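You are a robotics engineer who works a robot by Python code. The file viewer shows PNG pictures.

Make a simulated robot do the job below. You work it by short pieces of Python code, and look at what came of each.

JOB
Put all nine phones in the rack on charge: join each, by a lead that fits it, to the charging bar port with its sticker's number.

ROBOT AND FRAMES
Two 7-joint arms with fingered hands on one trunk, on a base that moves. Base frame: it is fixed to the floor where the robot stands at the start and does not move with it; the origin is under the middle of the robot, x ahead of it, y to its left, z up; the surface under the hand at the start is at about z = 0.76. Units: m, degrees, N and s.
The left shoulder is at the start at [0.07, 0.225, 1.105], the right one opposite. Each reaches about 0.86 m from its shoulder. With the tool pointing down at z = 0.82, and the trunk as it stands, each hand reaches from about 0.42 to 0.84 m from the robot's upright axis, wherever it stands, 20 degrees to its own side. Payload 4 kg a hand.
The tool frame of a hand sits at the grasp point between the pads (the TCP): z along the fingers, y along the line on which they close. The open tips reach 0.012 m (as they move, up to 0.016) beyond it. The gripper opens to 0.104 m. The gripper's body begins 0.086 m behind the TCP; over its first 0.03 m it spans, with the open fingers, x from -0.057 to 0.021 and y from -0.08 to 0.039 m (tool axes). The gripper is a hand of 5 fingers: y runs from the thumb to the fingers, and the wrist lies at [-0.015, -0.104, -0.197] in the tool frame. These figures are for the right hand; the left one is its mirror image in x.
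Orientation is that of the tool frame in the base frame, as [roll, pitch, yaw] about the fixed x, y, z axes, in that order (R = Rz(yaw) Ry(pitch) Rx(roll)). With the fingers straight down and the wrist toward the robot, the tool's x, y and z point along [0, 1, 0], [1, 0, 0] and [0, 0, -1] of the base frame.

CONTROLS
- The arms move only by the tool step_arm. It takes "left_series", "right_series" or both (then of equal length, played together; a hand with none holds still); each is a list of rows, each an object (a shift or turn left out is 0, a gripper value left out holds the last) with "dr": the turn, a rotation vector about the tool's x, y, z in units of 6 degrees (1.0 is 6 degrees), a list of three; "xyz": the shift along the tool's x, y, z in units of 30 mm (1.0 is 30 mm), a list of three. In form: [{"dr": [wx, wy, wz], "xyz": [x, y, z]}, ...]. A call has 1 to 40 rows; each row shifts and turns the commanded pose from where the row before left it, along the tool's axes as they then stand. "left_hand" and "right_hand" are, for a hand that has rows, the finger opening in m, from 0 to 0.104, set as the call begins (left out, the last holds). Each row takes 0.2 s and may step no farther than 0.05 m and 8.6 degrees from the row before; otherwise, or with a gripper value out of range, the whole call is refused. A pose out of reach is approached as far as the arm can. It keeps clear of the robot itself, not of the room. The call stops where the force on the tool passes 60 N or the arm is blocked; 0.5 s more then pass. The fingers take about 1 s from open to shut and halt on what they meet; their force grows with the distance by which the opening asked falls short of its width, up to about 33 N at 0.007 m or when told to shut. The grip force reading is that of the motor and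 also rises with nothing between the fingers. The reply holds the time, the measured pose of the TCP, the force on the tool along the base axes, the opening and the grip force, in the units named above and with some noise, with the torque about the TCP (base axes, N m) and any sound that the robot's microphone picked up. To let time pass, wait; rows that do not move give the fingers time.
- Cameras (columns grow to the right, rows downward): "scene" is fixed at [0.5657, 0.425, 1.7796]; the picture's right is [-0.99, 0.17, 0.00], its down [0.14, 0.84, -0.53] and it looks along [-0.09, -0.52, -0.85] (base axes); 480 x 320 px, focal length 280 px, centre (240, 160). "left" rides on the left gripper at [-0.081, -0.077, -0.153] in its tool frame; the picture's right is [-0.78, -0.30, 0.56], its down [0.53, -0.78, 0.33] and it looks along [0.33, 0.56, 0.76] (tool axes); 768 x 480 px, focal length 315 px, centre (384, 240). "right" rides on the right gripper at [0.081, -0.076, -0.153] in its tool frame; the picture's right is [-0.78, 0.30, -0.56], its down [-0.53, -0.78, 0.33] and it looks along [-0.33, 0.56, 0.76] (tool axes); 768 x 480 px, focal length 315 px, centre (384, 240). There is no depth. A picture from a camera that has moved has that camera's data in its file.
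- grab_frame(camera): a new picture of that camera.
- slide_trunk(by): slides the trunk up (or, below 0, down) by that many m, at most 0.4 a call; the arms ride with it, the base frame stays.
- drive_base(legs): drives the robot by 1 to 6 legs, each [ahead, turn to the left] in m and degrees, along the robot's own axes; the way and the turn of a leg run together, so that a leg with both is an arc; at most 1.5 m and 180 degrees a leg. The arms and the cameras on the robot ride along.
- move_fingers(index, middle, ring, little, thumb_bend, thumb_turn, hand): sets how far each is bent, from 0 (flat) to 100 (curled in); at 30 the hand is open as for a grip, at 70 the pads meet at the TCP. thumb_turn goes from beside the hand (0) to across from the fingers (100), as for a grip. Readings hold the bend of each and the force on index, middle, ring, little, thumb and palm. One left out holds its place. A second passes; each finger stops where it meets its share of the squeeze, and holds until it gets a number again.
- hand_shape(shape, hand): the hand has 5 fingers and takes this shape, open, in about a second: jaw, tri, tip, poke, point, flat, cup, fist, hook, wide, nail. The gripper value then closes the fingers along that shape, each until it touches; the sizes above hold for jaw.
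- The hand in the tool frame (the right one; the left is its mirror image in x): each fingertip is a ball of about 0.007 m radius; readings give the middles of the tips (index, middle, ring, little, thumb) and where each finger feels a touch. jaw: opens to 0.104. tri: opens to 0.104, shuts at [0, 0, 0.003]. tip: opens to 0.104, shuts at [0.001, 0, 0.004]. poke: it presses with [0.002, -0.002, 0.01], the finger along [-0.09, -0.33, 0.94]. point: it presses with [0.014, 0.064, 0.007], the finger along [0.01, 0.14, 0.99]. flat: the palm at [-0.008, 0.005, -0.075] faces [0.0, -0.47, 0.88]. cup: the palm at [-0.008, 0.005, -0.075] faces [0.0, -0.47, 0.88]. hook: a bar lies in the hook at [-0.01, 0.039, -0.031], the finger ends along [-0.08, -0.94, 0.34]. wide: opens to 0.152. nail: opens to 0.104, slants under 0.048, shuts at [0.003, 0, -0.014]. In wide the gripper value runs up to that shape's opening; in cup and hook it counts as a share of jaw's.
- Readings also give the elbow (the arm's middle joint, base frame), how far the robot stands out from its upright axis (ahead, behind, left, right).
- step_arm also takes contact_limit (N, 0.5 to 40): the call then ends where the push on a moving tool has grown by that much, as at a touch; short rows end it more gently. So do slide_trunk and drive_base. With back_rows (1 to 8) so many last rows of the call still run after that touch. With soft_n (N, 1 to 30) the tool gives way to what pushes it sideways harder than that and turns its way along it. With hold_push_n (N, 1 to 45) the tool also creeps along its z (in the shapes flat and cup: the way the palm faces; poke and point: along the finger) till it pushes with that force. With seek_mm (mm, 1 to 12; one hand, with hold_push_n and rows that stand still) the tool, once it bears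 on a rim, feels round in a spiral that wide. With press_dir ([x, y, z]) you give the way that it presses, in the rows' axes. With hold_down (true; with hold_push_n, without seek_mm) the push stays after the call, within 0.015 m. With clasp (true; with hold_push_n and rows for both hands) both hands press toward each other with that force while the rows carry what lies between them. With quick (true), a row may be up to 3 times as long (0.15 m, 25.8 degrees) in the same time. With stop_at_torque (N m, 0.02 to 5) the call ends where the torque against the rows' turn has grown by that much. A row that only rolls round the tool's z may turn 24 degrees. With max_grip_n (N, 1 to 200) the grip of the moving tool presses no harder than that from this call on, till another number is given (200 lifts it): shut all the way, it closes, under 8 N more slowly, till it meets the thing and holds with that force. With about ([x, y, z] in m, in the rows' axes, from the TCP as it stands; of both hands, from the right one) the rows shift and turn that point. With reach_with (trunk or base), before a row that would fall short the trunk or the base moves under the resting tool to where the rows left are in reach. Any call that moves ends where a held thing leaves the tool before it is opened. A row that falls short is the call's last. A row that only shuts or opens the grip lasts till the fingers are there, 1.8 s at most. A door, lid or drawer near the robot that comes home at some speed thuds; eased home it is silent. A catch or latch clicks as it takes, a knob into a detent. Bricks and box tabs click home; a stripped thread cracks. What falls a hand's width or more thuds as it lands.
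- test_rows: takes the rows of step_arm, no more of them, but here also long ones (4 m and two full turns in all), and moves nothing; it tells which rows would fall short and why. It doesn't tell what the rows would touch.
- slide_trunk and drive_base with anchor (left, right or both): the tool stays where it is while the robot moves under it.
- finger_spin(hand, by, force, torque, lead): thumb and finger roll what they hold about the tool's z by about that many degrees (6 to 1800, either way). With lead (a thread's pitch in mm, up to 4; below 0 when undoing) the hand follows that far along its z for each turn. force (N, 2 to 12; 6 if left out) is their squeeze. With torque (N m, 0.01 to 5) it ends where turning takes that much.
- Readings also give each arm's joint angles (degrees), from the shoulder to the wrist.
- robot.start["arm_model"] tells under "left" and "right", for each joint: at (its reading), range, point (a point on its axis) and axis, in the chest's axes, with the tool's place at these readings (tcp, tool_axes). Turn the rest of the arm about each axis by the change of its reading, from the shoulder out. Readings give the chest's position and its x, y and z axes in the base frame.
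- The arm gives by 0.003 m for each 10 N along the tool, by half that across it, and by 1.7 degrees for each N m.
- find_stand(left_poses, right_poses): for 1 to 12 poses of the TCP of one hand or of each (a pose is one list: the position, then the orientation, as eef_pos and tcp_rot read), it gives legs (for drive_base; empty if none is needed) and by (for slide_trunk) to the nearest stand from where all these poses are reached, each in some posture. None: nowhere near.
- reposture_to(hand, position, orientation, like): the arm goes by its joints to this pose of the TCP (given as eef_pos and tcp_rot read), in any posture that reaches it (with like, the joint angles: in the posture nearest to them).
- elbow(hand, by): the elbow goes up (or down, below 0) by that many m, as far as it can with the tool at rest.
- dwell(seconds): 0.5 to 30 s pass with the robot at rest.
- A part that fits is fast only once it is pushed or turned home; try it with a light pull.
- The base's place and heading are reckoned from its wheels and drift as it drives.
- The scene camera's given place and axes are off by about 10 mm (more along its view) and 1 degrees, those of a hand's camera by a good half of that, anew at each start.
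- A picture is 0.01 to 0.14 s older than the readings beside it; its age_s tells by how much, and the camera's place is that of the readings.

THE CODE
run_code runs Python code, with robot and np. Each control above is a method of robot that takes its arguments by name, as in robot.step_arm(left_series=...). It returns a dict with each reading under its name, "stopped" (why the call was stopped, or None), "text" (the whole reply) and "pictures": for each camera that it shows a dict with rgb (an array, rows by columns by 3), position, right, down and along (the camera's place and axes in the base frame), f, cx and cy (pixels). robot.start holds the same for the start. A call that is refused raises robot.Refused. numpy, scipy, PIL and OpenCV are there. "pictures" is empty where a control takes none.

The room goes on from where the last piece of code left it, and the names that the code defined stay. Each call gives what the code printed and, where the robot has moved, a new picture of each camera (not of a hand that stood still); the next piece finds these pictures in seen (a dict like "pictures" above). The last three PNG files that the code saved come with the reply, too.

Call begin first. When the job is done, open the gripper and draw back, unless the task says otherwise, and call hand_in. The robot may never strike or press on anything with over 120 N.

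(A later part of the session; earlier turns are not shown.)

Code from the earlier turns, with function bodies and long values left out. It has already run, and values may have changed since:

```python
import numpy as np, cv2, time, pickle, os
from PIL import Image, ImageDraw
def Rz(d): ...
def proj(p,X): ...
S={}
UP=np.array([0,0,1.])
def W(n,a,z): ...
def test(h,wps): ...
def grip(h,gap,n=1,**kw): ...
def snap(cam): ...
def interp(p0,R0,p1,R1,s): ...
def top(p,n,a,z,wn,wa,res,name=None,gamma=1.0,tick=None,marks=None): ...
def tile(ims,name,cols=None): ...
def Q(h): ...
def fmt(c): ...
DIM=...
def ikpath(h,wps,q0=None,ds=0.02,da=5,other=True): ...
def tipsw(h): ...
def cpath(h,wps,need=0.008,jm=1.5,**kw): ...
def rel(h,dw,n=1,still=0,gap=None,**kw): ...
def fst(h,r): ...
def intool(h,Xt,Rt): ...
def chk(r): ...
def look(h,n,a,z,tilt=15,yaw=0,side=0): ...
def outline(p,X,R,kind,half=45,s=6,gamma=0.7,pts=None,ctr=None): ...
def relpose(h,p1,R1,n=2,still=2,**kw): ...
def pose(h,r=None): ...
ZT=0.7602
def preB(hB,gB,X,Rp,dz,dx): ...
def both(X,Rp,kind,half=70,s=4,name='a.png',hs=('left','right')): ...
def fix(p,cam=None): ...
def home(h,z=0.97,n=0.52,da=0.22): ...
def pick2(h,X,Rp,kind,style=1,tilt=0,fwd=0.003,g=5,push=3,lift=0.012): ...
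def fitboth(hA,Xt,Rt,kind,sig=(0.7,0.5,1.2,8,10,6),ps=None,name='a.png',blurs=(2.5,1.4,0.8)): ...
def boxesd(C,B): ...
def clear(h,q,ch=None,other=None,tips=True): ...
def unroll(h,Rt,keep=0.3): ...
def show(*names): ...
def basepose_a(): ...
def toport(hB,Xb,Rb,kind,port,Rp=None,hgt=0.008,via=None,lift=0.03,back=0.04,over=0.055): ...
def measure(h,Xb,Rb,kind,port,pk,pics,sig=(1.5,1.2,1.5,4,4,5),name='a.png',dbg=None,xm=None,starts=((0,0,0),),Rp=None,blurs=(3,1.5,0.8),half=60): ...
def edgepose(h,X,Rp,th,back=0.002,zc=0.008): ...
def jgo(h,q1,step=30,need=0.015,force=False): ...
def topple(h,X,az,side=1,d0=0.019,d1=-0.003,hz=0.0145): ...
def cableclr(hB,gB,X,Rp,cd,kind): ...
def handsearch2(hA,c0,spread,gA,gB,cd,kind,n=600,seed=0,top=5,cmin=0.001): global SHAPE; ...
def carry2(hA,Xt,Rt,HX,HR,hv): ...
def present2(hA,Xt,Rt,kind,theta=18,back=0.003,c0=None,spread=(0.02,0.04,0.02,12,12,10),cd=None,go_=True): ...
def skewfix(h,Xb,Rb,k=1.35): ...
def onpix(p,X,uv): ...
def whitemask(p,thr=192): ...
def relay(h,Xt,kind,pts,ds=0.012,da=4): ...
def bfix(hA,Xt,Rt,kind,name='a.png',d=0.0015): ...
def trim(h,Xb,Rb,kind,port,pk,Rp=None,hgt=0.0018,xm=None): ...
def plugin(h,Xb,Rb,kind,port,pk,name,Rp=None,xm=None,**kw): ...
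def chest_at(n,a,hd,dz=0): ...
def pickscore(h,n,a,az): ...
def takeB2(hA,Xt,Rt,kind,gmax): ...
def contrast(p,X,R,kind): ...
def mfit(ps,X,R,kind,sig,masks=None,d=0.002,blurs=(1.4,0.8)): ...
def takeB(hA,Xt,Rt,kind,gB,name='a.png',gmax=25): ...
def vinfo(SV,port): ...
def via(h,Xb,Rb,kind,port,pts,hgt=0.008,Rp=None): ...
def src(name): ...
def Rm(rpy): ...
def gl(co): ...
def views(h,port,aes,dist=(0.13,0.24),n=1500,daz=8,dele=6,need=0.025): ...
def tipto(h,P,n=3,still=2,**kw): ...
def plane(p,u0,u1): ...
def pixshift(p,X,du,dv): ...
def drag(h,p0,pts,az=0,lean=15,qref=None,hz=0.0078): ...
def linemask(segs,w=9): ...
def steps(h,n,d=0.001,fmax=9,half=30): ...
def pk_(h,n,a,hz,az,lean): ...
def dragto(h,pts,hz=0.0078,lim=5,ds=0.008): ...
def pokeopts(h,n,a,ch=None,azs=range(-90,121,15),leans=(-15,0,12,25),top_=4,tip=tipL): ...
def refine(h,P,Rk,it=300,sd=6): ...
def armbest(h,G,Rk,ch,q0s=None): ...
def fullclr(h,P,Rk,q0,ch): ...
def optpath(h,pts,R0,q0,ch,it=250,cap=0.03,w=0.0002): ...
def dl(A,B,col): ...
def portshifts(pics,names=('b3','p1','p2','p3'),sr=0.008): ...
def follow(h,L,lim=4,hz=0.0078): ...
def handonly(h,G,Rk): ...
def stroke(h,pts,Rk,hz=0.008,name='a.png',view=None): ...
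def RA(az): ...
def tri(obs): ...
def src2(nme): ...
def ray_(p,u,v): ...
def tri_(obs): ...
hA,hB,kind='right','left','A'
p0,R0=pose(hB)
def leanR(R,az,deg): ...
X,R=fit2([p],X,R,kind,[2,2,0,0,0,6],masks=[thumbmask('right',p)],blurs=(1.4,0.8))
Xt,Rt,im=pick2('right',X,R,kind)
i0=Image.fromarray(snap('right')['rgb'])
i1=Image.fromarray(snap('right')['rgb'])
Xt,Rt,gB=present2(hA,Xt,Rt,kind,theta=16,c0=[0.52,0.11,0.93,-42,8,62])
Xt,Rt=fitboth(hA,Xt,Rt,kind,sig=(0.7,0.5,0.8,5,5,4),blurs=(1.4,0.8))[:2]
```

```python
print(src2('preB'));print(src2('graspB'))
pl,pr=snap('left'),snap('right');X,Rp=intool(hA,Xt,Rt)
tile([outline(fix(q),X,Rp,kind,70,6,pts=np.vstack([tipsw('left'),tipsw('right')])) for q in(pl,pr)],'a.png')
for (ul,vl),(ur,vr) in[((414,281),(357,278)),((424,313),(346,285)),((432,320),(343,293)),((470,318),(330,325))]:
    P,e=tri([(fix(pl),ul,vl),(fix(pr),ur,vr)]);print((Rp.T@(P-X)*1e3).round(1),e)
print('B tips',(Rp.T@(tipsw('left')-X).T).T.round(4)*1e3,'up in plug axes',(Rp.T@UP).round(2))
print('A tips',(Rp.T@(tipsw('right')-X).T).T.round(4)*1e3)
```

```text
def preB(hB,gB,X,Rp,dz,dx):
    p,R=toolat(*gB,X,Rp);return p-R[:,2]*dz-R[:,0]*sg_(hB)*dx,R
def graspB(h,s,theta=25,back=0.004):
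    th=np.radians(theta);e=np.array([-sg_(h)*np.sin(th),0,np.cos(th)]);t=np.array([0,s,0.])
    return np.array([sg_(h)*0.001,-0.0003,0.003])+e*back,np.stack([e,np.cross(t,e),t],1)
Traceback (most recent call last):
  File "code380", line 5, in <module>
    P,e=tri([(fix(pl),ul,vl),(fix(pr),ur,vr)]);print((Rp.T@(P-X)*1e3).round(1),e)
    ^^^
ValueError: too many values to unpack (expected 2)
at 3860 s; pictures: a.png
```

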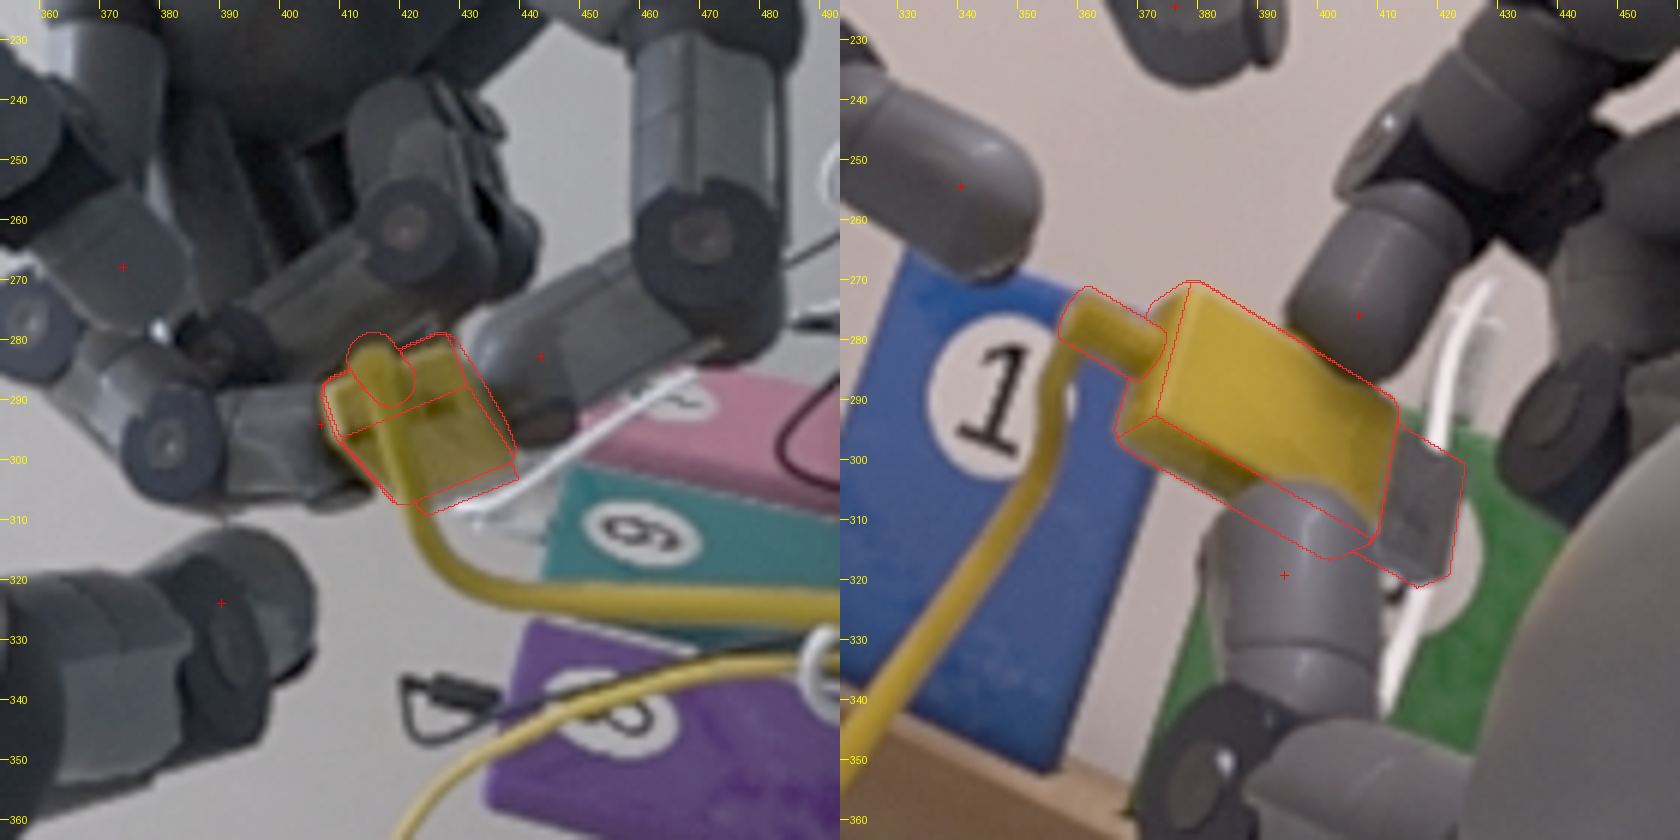

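```python
for (ul,vl),(ur,vr) in[((414,282),(359,278)),((418,300),(356,290)),((424,315),(355,301)),((438,322),(349,311)),((480,324),(330,338))]:
    P=tri_([(pl,ul,vl),(pr,ur,vr)]);print((Rp.T@(P-X)*1e3).round(1),(proj(fix(pl),P)-[ul,vl]).round(1),(proj(fix(pr),P)-[ur,vr]).round(1))
print('B tips',(Rp.T@(tipsw('left')-X).T).T.round(4)*1e3,'up in plug axes',(Rp.T@UP).round(2))
print('A tips',(Rp.T@(tipsw('right')-X).T).T.round(4)*1e3)
pB_,RB_=preB(hB,gB,X,Rp,0,0);f=np.array(S['left_fingertips'])[[0,4]];print('B final',(Rp.T@((pB_+(RB_@f.T).T)-X).T).T.round(4)*1e3,(Rp.T@RB_).round(2))
```

```text
[-21.1  -0.4   0.1] [1.8 0.3] [ 0.4 -2.1]
[-16.3   0.5 -10.5] [4.  0.5] [ 0.9 -4.4]
[-11.1   0.1 -19.2] [5.4 0.6] [ 1.2 -5.7]
[-10.   -5.3 -25.4] [3.6 0.3] [ 1.  -3.6]
[-12.2 -24.4 -34.6] [-2.3 -0. ] [-0.8  2.2]
B tips [[-28.   21.1  17.5]
 [-28.2  20.9 -21.2]] up in plug axes [-0.19  0.83  0.53]
A tips [[  4.3  11.6   6.3]
 [  3.7 -15.1   3.4]]
B final [[ -2.3  -0.   18.9]
 [ -3.    1.1 -19.8]] [[ 0.28  0.    0.96]
 [ 0.96 -0.   -0.28]
 [-0.    1.    0.  ]]
at 3860 s; pictures: none, as the robot has not moved
```

```python
for dx,dy in[(-0.009,0.012),(-0.008,-0.002),(0,0)]:
    r=chk(relpose(hB,pB_+Rp[:,0]*dx+Rp[:,1]*dy,RB_,n=5));print(r['left_finger forces'],r['right_finger forces'])
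pl,pr=snap('left'),snap('right')
tile([outline(fix(q),X,Rp,kind,60,6,pts=np.vstack([tipsw('left'),tipsw('right')])) for q in(pl,pr)],'a.png')
```

```text
[0.0, 0.1, 0.0, 0.0, 0.0, 0.1] [5.1, 0.2, 0.0, 0.1, 5.3, 0.1]
[0.1, 0.1, 0.1, 0.0, 0.0, 0.1] [5.1, 0.0, 0.0, 0.0, 5.3, 0.0]
[0.1, 0.1, 0.0, 0.1, 0.0, 0.0] [5.1, 0.1, 0.1, 0.1, 5.3, 0.0]
at 3870 s; pictures: scene, left, a.png
```

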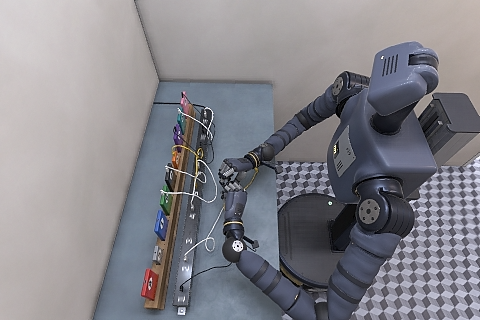

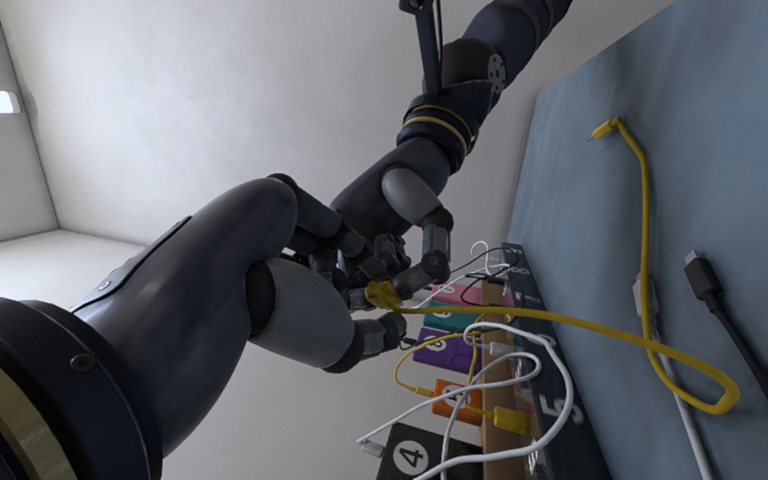

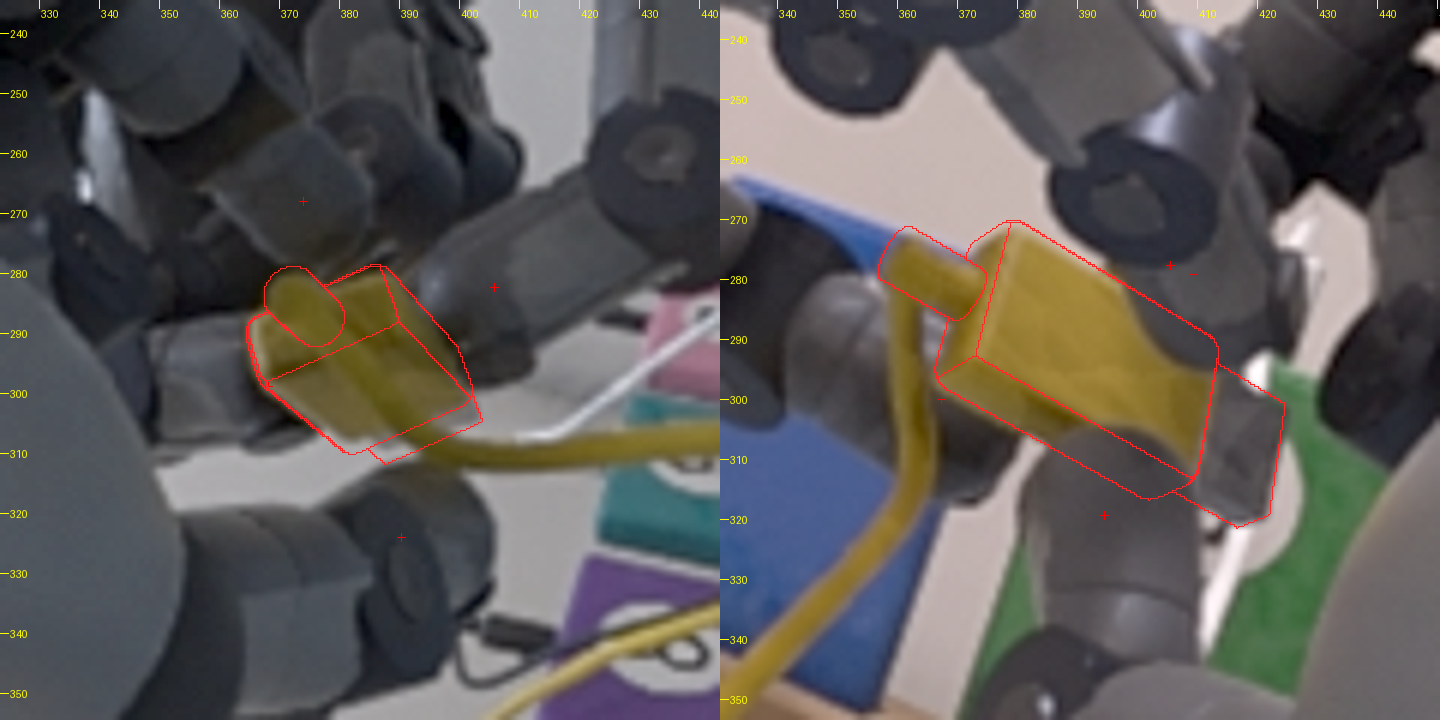

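```python
for (ul,vl),(ur,vr) in[((373,284),(361,278)),((384,297),(362,293)),((393,307),(364,306)),((402,310),(362,316))]:
    P=tri_([(pl,ul,vl),(pr,ur,vr)]);print((Rp.T@(P-X)*1e3).round(1),(proj(fix(pl),P)-[ul,vl]).round(1),(proj(fix(pr),P)-[ur,vr]).round(1))
grip(hB,DIM[kind][2]+0.006,3);r=grip(hB,0.0,5,max_grip_n=10)
if r['stopped']: r=chk(grip(hB,0.0,4,max_grip_n=10))
fst(hB,r);fst(hA,r)
pl,pr=snap('left'),snap('right')
tile([outline(fix(q),X,Rp,kind,50,7,pts=np.vstack([tipsw('left'),tipsw('right')])) for q in(pl,pr)],'a.png')
```

```text
[-19.7  -0.5  -0.3] [0.4 0.1] [ 0.  -0.4]
[-13.4  -3.2  -7.7] [1.1 0.1] [ 0.1 -1.2]
[ -7.5  -5.7 -13.2] [2.3 0.1] [ 0.3 -2.4]
[ -5.5  -9.8 -16.3] [2.6 0.1] [ 0.5 -2.7]
  tips [[-0.0011, 0.0063, 0.0051], [0.0003, -0.0094, 0.0028]] touch [[-0.0011, 0.0028, 0.0045], [0.0006, -0.0054, 0.0042]] ff [12.1, 0.0, 0.0, 0.0, 11.4, 0.0] grip 10.2 gap 0.0 h [159.  152.6] F [-0.4 -0.1  0.1] 
  tips [[0.0031, 0.0121, -0.0132], [0.0031, -0.0149, -0.0155]] touch [[0.0019, 0.0072, -0.012], [0.0021, -0.0089, -0.0132]] ff [6.0, 0.0, 0.0, 0.0, 5.7, 0.1] grip 4.4 gap 0.0102 h [167.3 144.5] F [ 0.5  0.3 -0.4]
at 3878 s; pictures: scene, left, a.png
```

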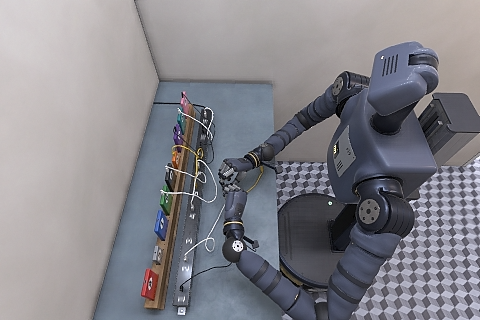

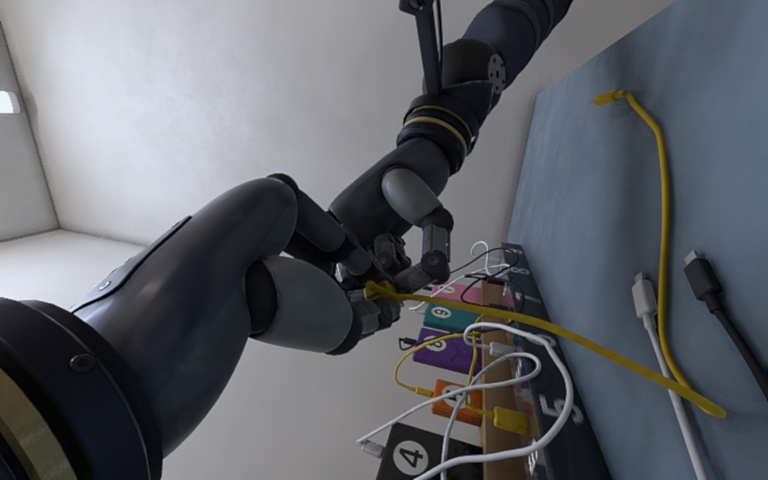

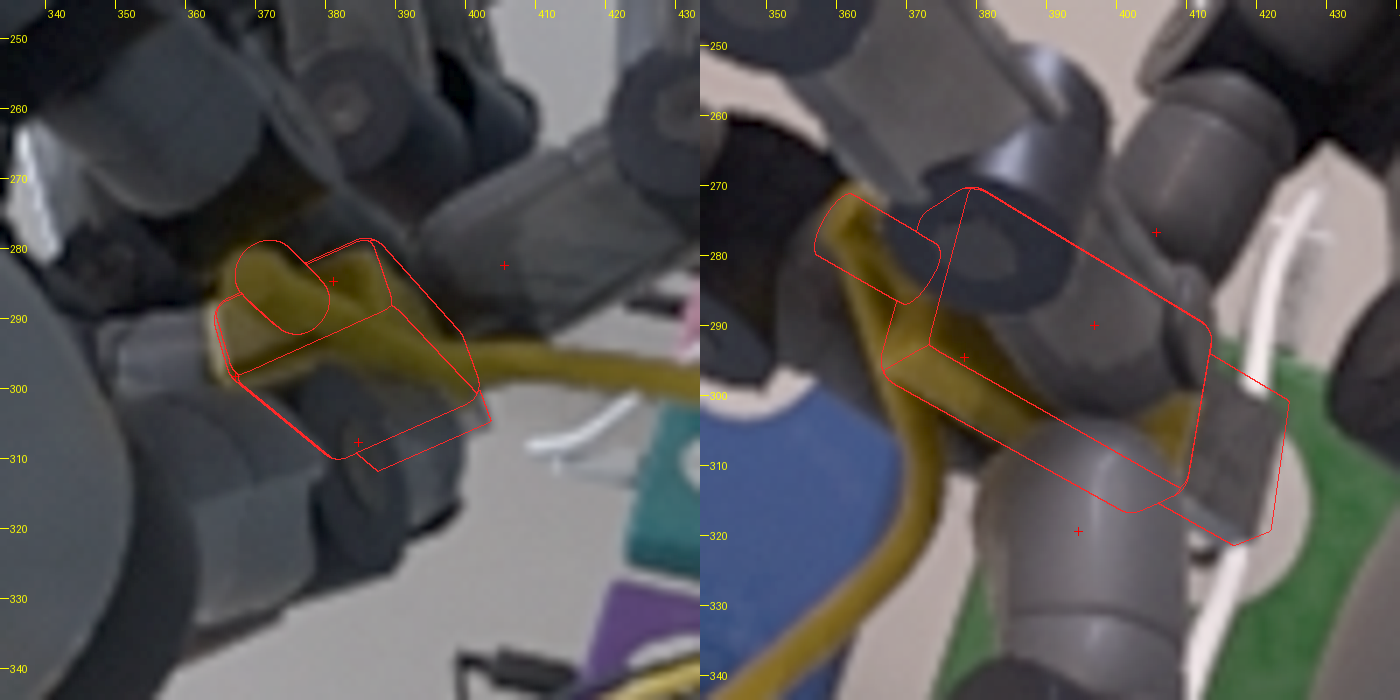

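```python
p_,R_=pose(hB);Xb,Rb=R_.T@(X-p_),R_.T@Rp;Xb[1]+=0.0005
grip(hA,0.032,4,max_grip_n=200);r=chk(grip(hB,0.0,5,max_grip_n=13));fst(hB,r)
tile(both(X,Rp,kind,40,7,None)[1],'a.png')
chk(rel(hA,Rp[:,0]*0.025+Rp[:,2]*0.012,3,0));r=chk(rel(hA,Rp[:,0]*0.01+Rp[:,2]*0.05,3,1))
fst(hB,r)
Xw,Rw=intool(hB,Xb,Rb);tile(both(Xw,Rw,kind,45,7,None)[1],'b.png')
```

```text
tips [[-0.0021, 0.0072, 0.0051], [0.0028, -0.0091, 0.0034]] touch [[-0.0008, 0.0029, 0.0042], [0.0011, -0.0043, 0.0035]] ff [13.4, 0.1, 0.0, 0.0, 13.5, 0.0] grip 12.9 gap 0.0 h [158.7 154.4] F [-0.1 -0.1  0.1] 
  tips [[-0.0021, 0.0072, 0.0051], [0.0028, -0.0091, 0.0034]] touch [[-0.0009, 0.0025, 0.0041], [0.0012, -0.0051, 0.0033]] ff [13.4, 0.0, 0.0, 0.0, 13.4, 0.0] grip 13.3 gap 0.0 h [158.7 154.4] F [-0.3  0.5  0.3]
at 3892 s; pictures: scene, right, a.png, b.png
```

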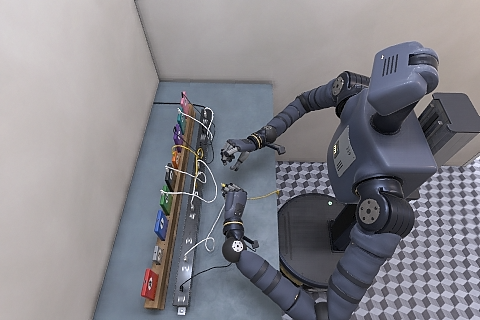

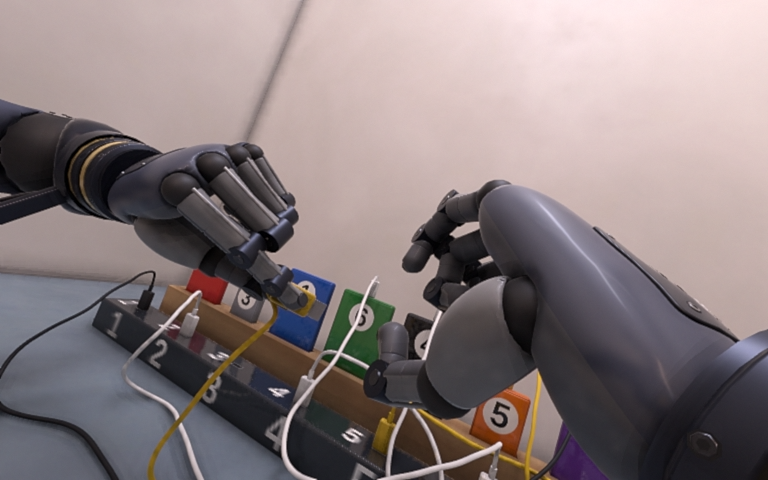

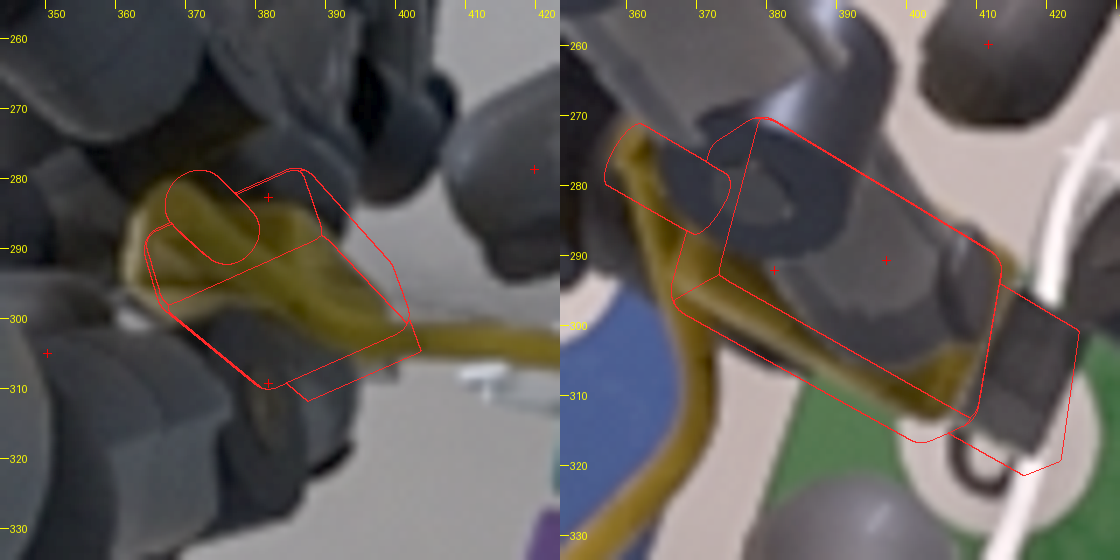

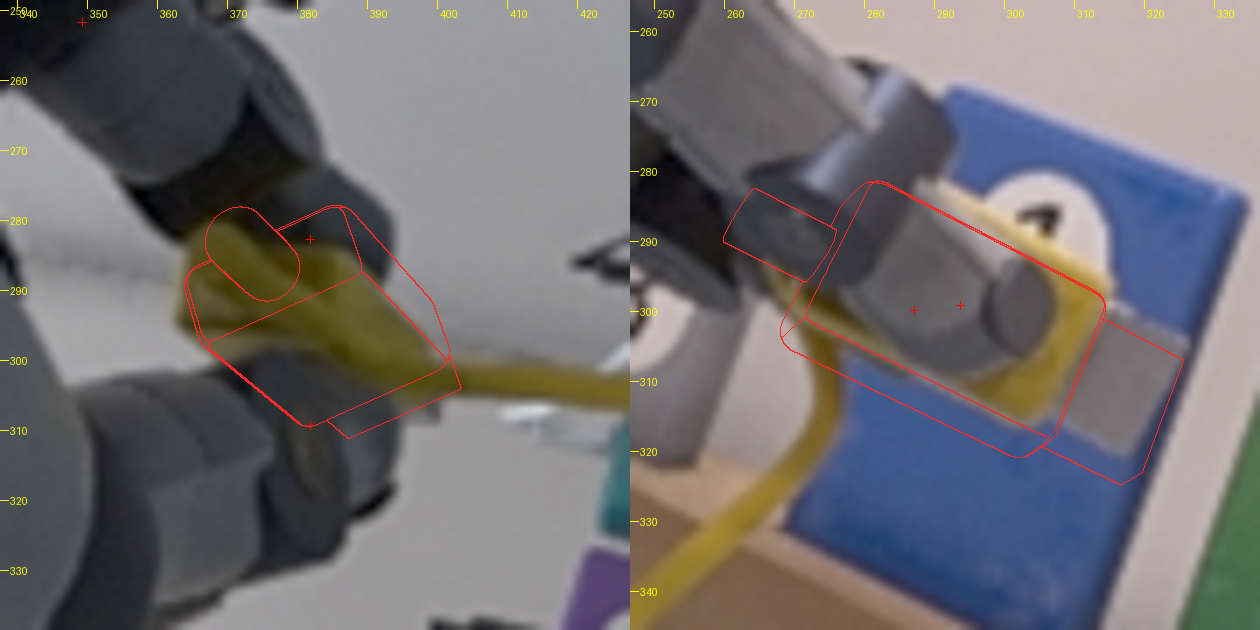

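```python
r=grip(hB,0.0,3,max_grip_n=10);fst(hB,r)
home(hA,1.04,da=0.16);fst(hB,S)
Xb0,Rb0=Xb.copy(),Rb.copy()
Xb,Rb=skewfix(hB,Xb0,Rb0,k=1.0)
Xw,Rw=intool(hB,Xb,Rb);tile(both(Xw,Rw,kind,45,7,None)[1],'b.png')
print(src('insert')[1] if src('insert') else src2('insert'));print(src2('trim'))
```

```text
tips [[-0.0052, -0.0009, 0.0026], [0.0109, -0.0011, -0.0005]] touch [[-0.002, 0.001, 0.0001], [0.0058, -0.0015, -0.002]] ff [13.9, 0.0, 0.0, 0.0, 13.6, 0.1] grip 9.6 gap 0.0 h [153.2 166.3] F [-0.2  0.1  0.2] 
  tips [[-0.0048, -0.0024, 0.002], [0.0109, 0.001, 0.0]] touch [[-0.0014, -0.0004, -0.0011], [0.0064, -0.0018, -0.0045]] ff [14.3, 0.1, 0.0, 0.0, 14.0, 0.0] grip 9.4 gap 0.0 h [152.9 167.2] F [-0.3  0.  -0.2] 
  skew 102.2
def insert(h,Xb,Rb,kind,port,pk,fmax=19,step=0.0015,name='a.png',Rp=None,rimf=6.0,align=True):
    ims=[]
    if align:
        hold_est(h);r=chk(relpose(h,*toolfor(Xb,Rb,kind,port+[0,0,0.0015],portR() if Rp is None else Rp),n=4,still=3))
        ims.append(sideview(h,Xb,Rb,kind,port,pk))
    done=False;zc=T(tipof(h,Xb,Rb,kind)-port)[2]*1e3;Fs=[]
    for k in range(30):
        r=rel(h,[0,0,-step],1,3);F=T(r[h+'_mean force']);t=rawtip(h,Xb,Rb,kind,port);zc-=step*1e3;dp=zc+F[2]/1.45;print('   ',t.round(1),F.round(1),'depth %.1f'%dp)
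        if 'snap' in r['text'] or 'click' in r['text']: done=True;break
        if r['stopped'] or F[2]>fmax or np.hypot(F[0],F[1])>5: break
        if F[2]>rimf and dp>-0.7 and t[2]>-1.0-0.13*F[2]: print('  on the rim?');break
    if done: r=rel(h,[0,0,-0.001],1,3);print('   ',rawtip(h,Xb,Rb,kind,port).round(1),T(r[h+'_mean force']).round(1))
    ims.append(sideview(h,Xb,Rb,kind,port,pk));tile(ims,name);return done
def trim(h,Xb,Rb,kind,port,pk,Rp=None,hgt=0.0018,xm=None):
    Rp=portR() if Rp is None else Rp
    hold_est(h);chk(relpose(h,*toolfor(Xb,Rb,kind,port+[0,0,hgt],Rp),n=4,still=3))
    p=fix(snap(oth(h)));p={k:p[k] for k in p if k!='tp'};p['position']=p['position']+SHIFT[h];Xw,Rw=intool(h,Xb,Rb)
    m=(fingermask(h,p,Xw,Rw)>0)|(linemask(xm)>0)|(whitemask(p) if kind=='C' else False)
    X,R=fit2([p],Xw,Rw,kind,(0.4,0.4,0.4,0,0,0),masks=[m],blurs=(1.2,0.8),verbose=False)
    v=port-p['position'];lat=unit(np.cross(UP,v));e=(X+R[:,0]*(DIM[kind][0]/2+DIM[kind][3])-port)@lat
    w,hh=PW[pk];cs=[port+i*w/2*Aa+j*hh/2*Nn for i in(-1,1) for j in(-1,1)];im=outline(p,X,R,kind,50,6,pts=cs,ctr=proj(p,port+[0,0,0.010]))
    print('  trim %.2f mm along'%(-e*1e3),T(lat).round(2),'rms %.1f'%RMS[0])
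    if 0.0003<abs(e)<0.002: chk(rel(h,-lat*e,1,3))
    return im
at 3915 s; pictures: scene, right, b.png
```

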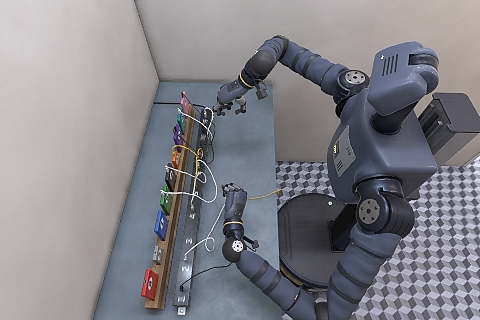

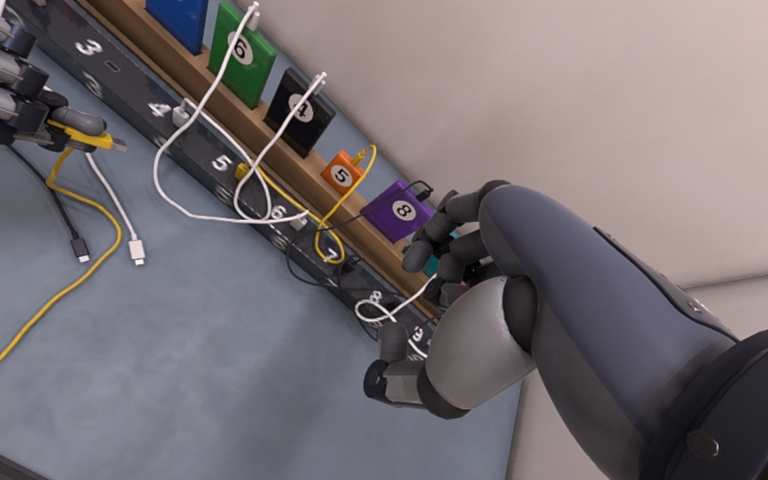

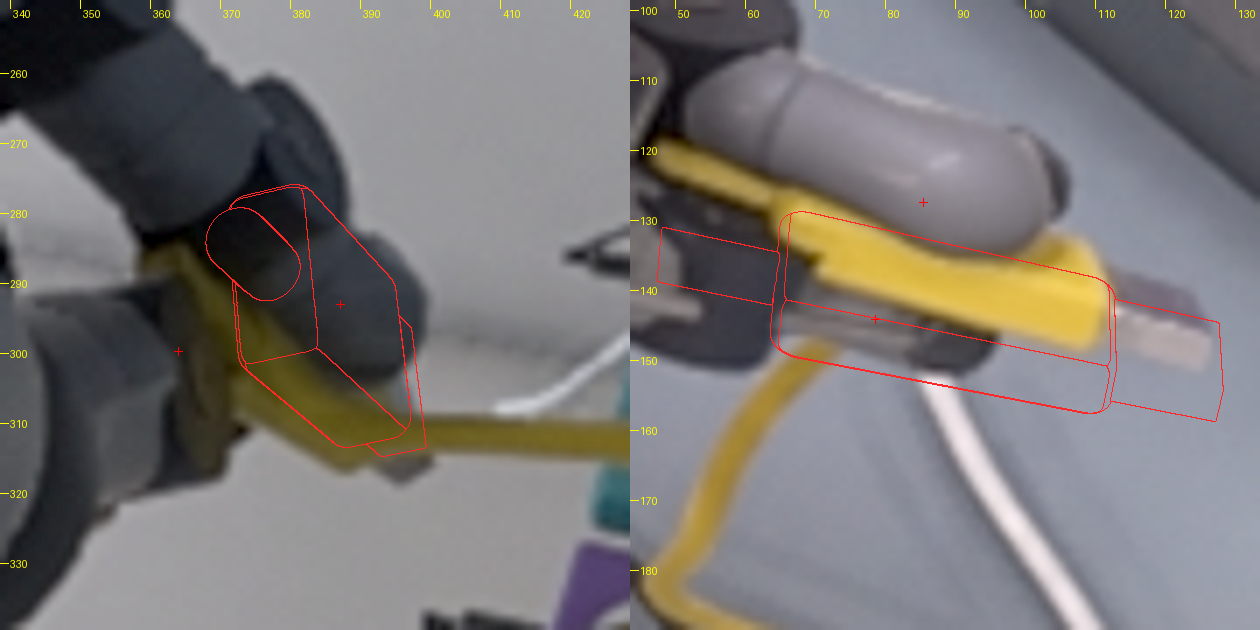

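```python
home(hA,1.02,da=0.27)
p0_,R0_=pose(hB);R2=leanR(Rz(-25)@R0,-80,25)
wps=[(W(0.53,0.06,0.92),interp(p0_,R0_,p0_,R2,0.3)[1]),(W(0.53,-0.02,0.89),interp(p0_,R0_,p0_,R2,0.7)[1]),(W(0.52,-0.07,0.85),R2),(W(0.52,-0.07,0.797),R2)]
qs,m=ikpath(hB,wps);print(fmt(m),qs[-1].round());print(test(hB,wps)[:100]);fst(hB,S)
```

```text
{'table': 0.029, 'bar': 0.06, 'rack': 0.124, 'phones': 0.15, 'wall': 0.094, 'body': 0.148, 'other': 0.175, 'reach': -1.0, 'jm': 1.0} [ 104.    3. -146.  106.  163.   39.   10.]
every row is in reach
left fingertips at the last pose, as now bent (base frame): [[0.487, -0.184, 0
  tips [[-0.0048, -0.0024, 0.002], [0.0109, 0.001, 0.0]] touch [[-0.002, 0.0001, -0.0011], [0.0061, -0.0026, -0.0044]] ff [14.4, 0.1, 0.0, 0.1, 13.9, 0.1] grip 10.1 gap 0.0 h [152.9 167.1] F [ 0.  -0.  -0.2]
at 3927 s; pictures: scene, right
```

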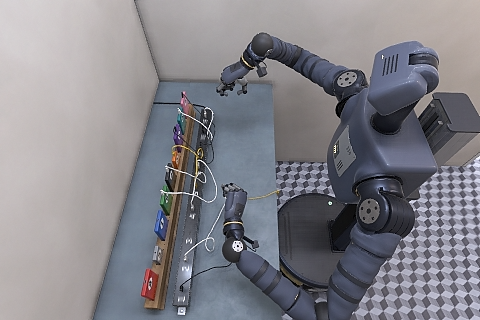

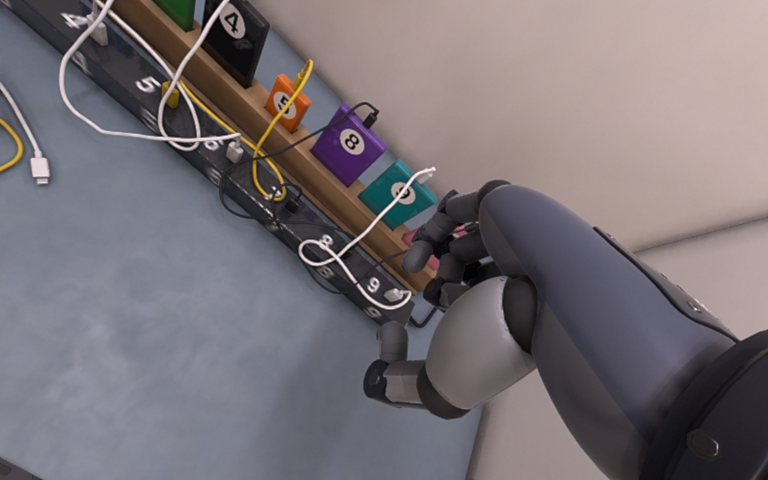

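```python
Rn=Rz(-22)@R0
wps=[(W(0.53,0.15,0.94),interp(p0_,R0_,p0_,Rn,0.3)[1]),(W(0.54,0.19,0.94),interp(p0_,R0_,p0_,Rn,0.85)[1])]
r=chk(cpath(hB,wps,ds=0.012,da=4,still=2));fst(hB,r);print(Q(hB).round())
wps=[(W(0.53,0.05,0.94),R2),(W(0.53,-0.06,0.92),R2),(W(0.52,-0.07,0.85),R2)]
qs,m=ikpath(hB,wps);print(fmt(m),qs[-1].round())
r=chk(cpath(hB,wps,ds=0.012,da=4,still=2));fst(hB,r);print(Q(hB).round())
```

```text
tips [[-0.0053, -0.0043, 0.001], [0.0109, 0.001, 0.0]] touch [[-0.0017, -0.0002, -0.003], [0.0058, -0.0015, -0.0048]] ff [14.2, 0.0, 0.1, 0.0, 13.3, 0.1] grip 10.2 gap 0.0 h [179.4 177.1] F [-0.   0.5 -0.5] 
[ 46.  53. -39. 129.  52. -72.  50.]
{'table': 0.077, 'bar': 0.111, 'rack': 0.15, 'phones': 0.169, 'wall': 0.109, 'body': 0.142, 'other': 0.075, 'jm': 14.657} [ 48.  10. -67. 111.  14. -85.  84.]
  tips [[-0.0053, -0.0043, 0.001], [0.0109, 0.001, 0.0]] touch [[-0.0019, 0.0001, -0.0027], [0.0065, -0.002, -0.0042]] ff [14.6, 0.1, 0.0, 0.0, 13.8, 0.1] grip 10.4 gap 0.0 h [91.5 86.2] F [ 0.3 -0.2 -0.4] 
[ 48.  10. -67. 112.  15. -85.  84.]
at 3944 s; pictures: scene, left
```

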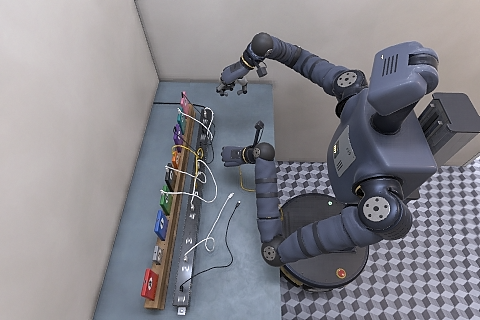

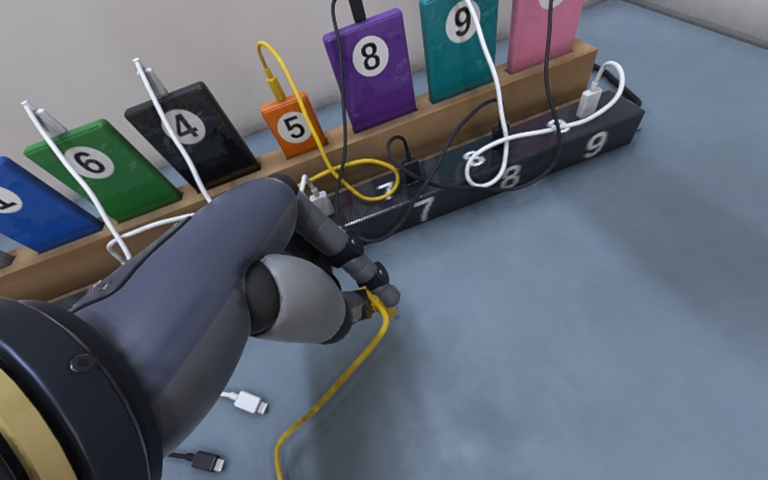

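```python
r=chk(cpath(hB,[(W(0.52,-0.07,0.79),R2)],ds=0.008,still=2));fst(hB,r)
ims=[]
def skw(h):
    f=np.array(S[h+'_fingertips']);d=f[0]-f[4];return np.degrees(np.arctan2(-d[0],d[1]))
for g in(7,5,4,3):
    r=grip(hB,0.0,5,max_grip_n=g);print(g,'skew %.0f'%skw(hB),r['left_fingertips'][0],r['left_fingertips'][4],r['left_finger forces'],r['left_grip_force'],r['left_finger_gap'],r['stopped'])
    ims.append(Image.fromarray(snap('left')['rgb']).crop((320,240,440,350)).resize((480,440),Image.LANCZOS))
    if skw(hB)<30: break
tile(ims,'a.png',4)
```

```text
tips [[-0.0053, -0.0043, 0.001], [0.0109, 0.001, 0.0]] touch [[-0.0012, -0.0004, -0.0027], [0.0062, -0.0021, -0.0034]] ff [14.5, 0.0, 0.0, 0.1, 13.7, 0.1] grip 10.3 gap 0.0 h [31.  25.7] F [ 0.2  0.1 -0.2] 
7 skew 104 [-0.0038, -0.0042, 0.0009] [0.0118, -0.0002, -0.0007] [12.4, 0.0, 0.0, 0.0, 12.5, 0.1] 7.2 0.0 None
5 skew 104 [-0.003, -0.0048, 0.001] [0.0124, -0.0011, 0.0] [15.6, 0.1, 0.0, 0.0, 15.4, 0.0] 4.9 0.0 None
4 skew 105 [-0.003, -0.0048, 0.001] [0.0134, -0.0004, 0.001] [14.0, 0.0, 0.0, 0.1, 13.8, 0.0] 3.6 0.0 None
3 skew 99 [-0.0043, -0.0047, 0.0007] [0.0121, -0.0021, 0.0015] [12.8, 0.0, 0.1, 0.0, 12.7, 0.0] 3.1 0.0 None
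at 3953 s; pictures: scene, left, a.png
```

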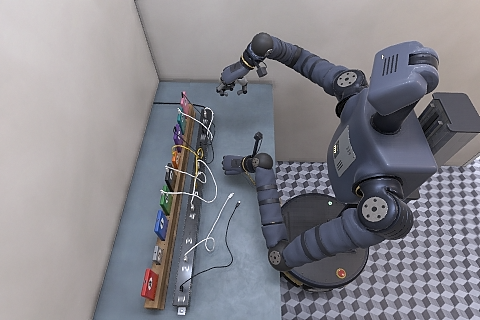

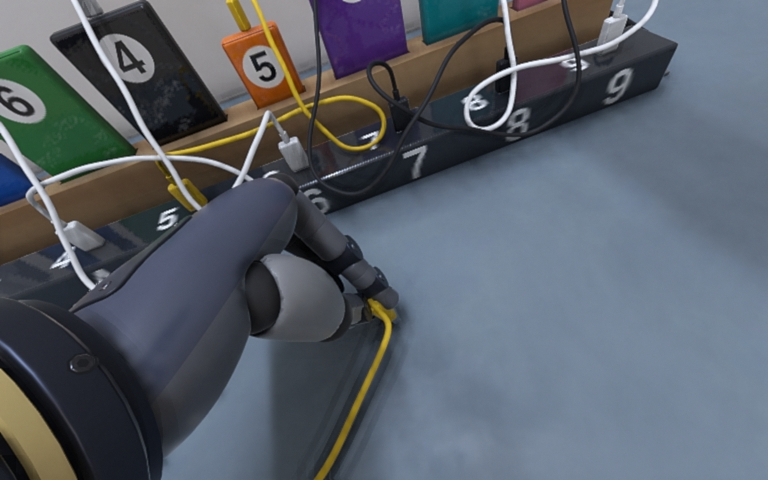

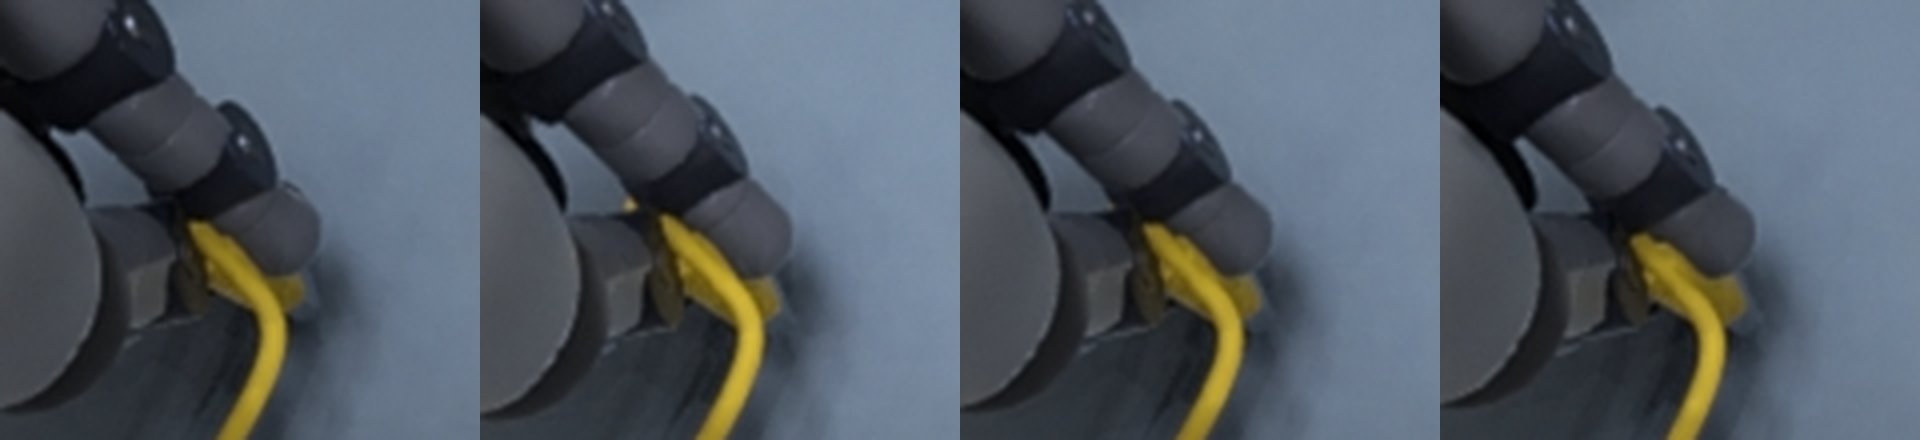

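```python
r=grip(hB,0.005,5,max_grip_n=8);print('skew %.0f'%skw(hB));fst(hB,r)
Image.fromarray(snap('left')['rgb']).crop((310,230,460,360)).resize((900,780),Image.LANCZOS).save('a.png')
```

```text
skew 3
  tips [[-0.0009, 0.0098, 0.0041], [0.0001, -0.0093, 0.0031]] touch [] ff [0.1, 0.0, 0.1, 0.1, 0.0, 0.0] grip 0.1 gap 0.0073 h [27.8 26.7] F [ 0.  -0.  -0.2]
at 3958 s; pictures: scene, left, a.png
```

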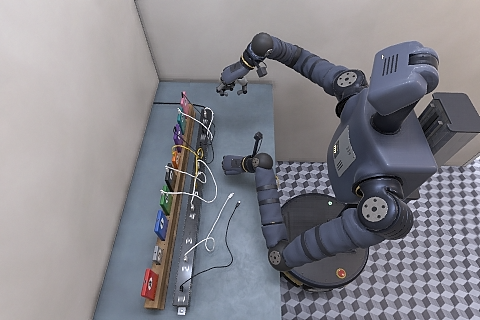

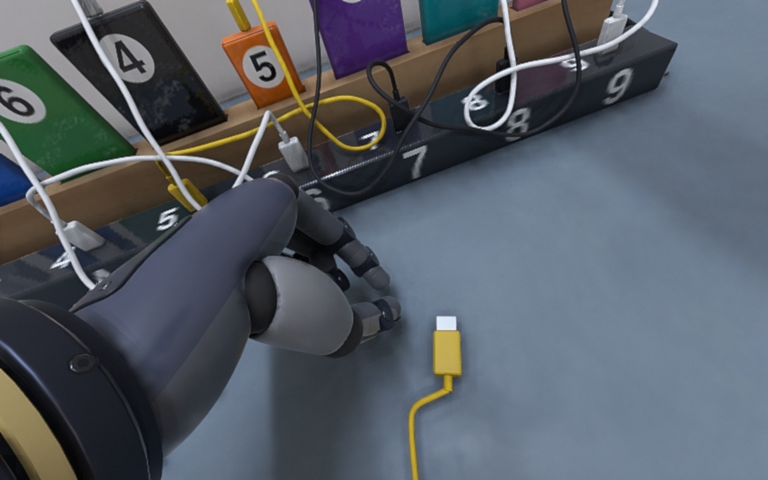

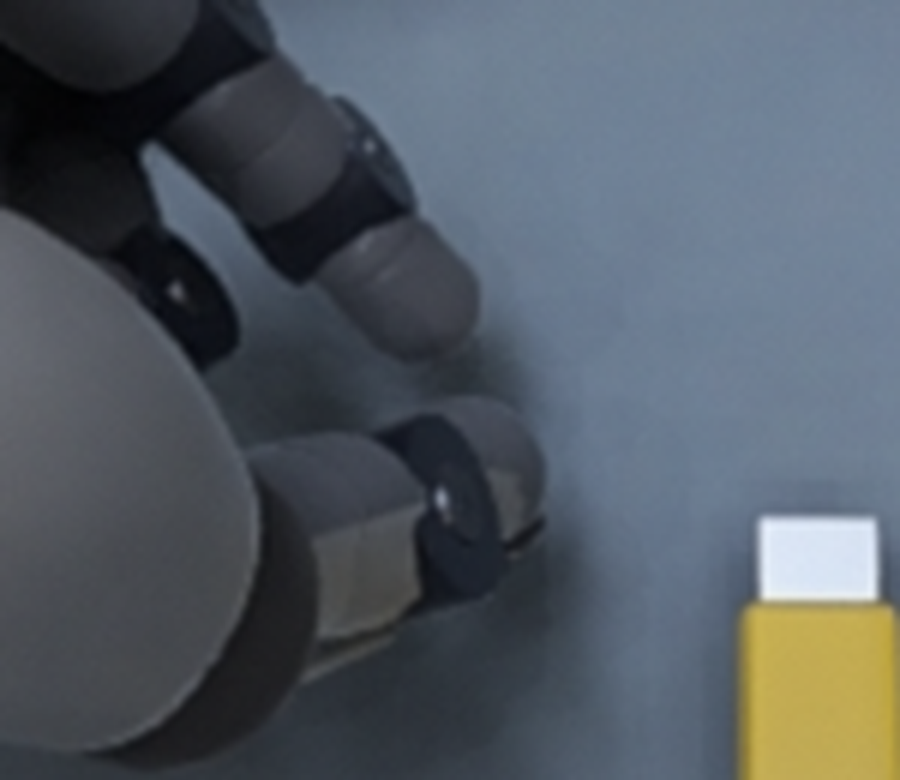

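```python
r=grip(hB,0.024,2,max_grip_n=200)
r=chk(rel(hB,W(0,0.005,0.03),4,0));r=chk(rel(hB,W(0,0.03,0.09),5,1))
home('left',1.04,da=0.24)
p=look('right',0.46,-0.07,1.05,tilt=5)
top(p,0.47,0.0,ZT+0.005,0.40,0.50,0.0005,'a.png',0.8)
```

```text
at 3977 s; pictures: scene, right, left, a.png
```

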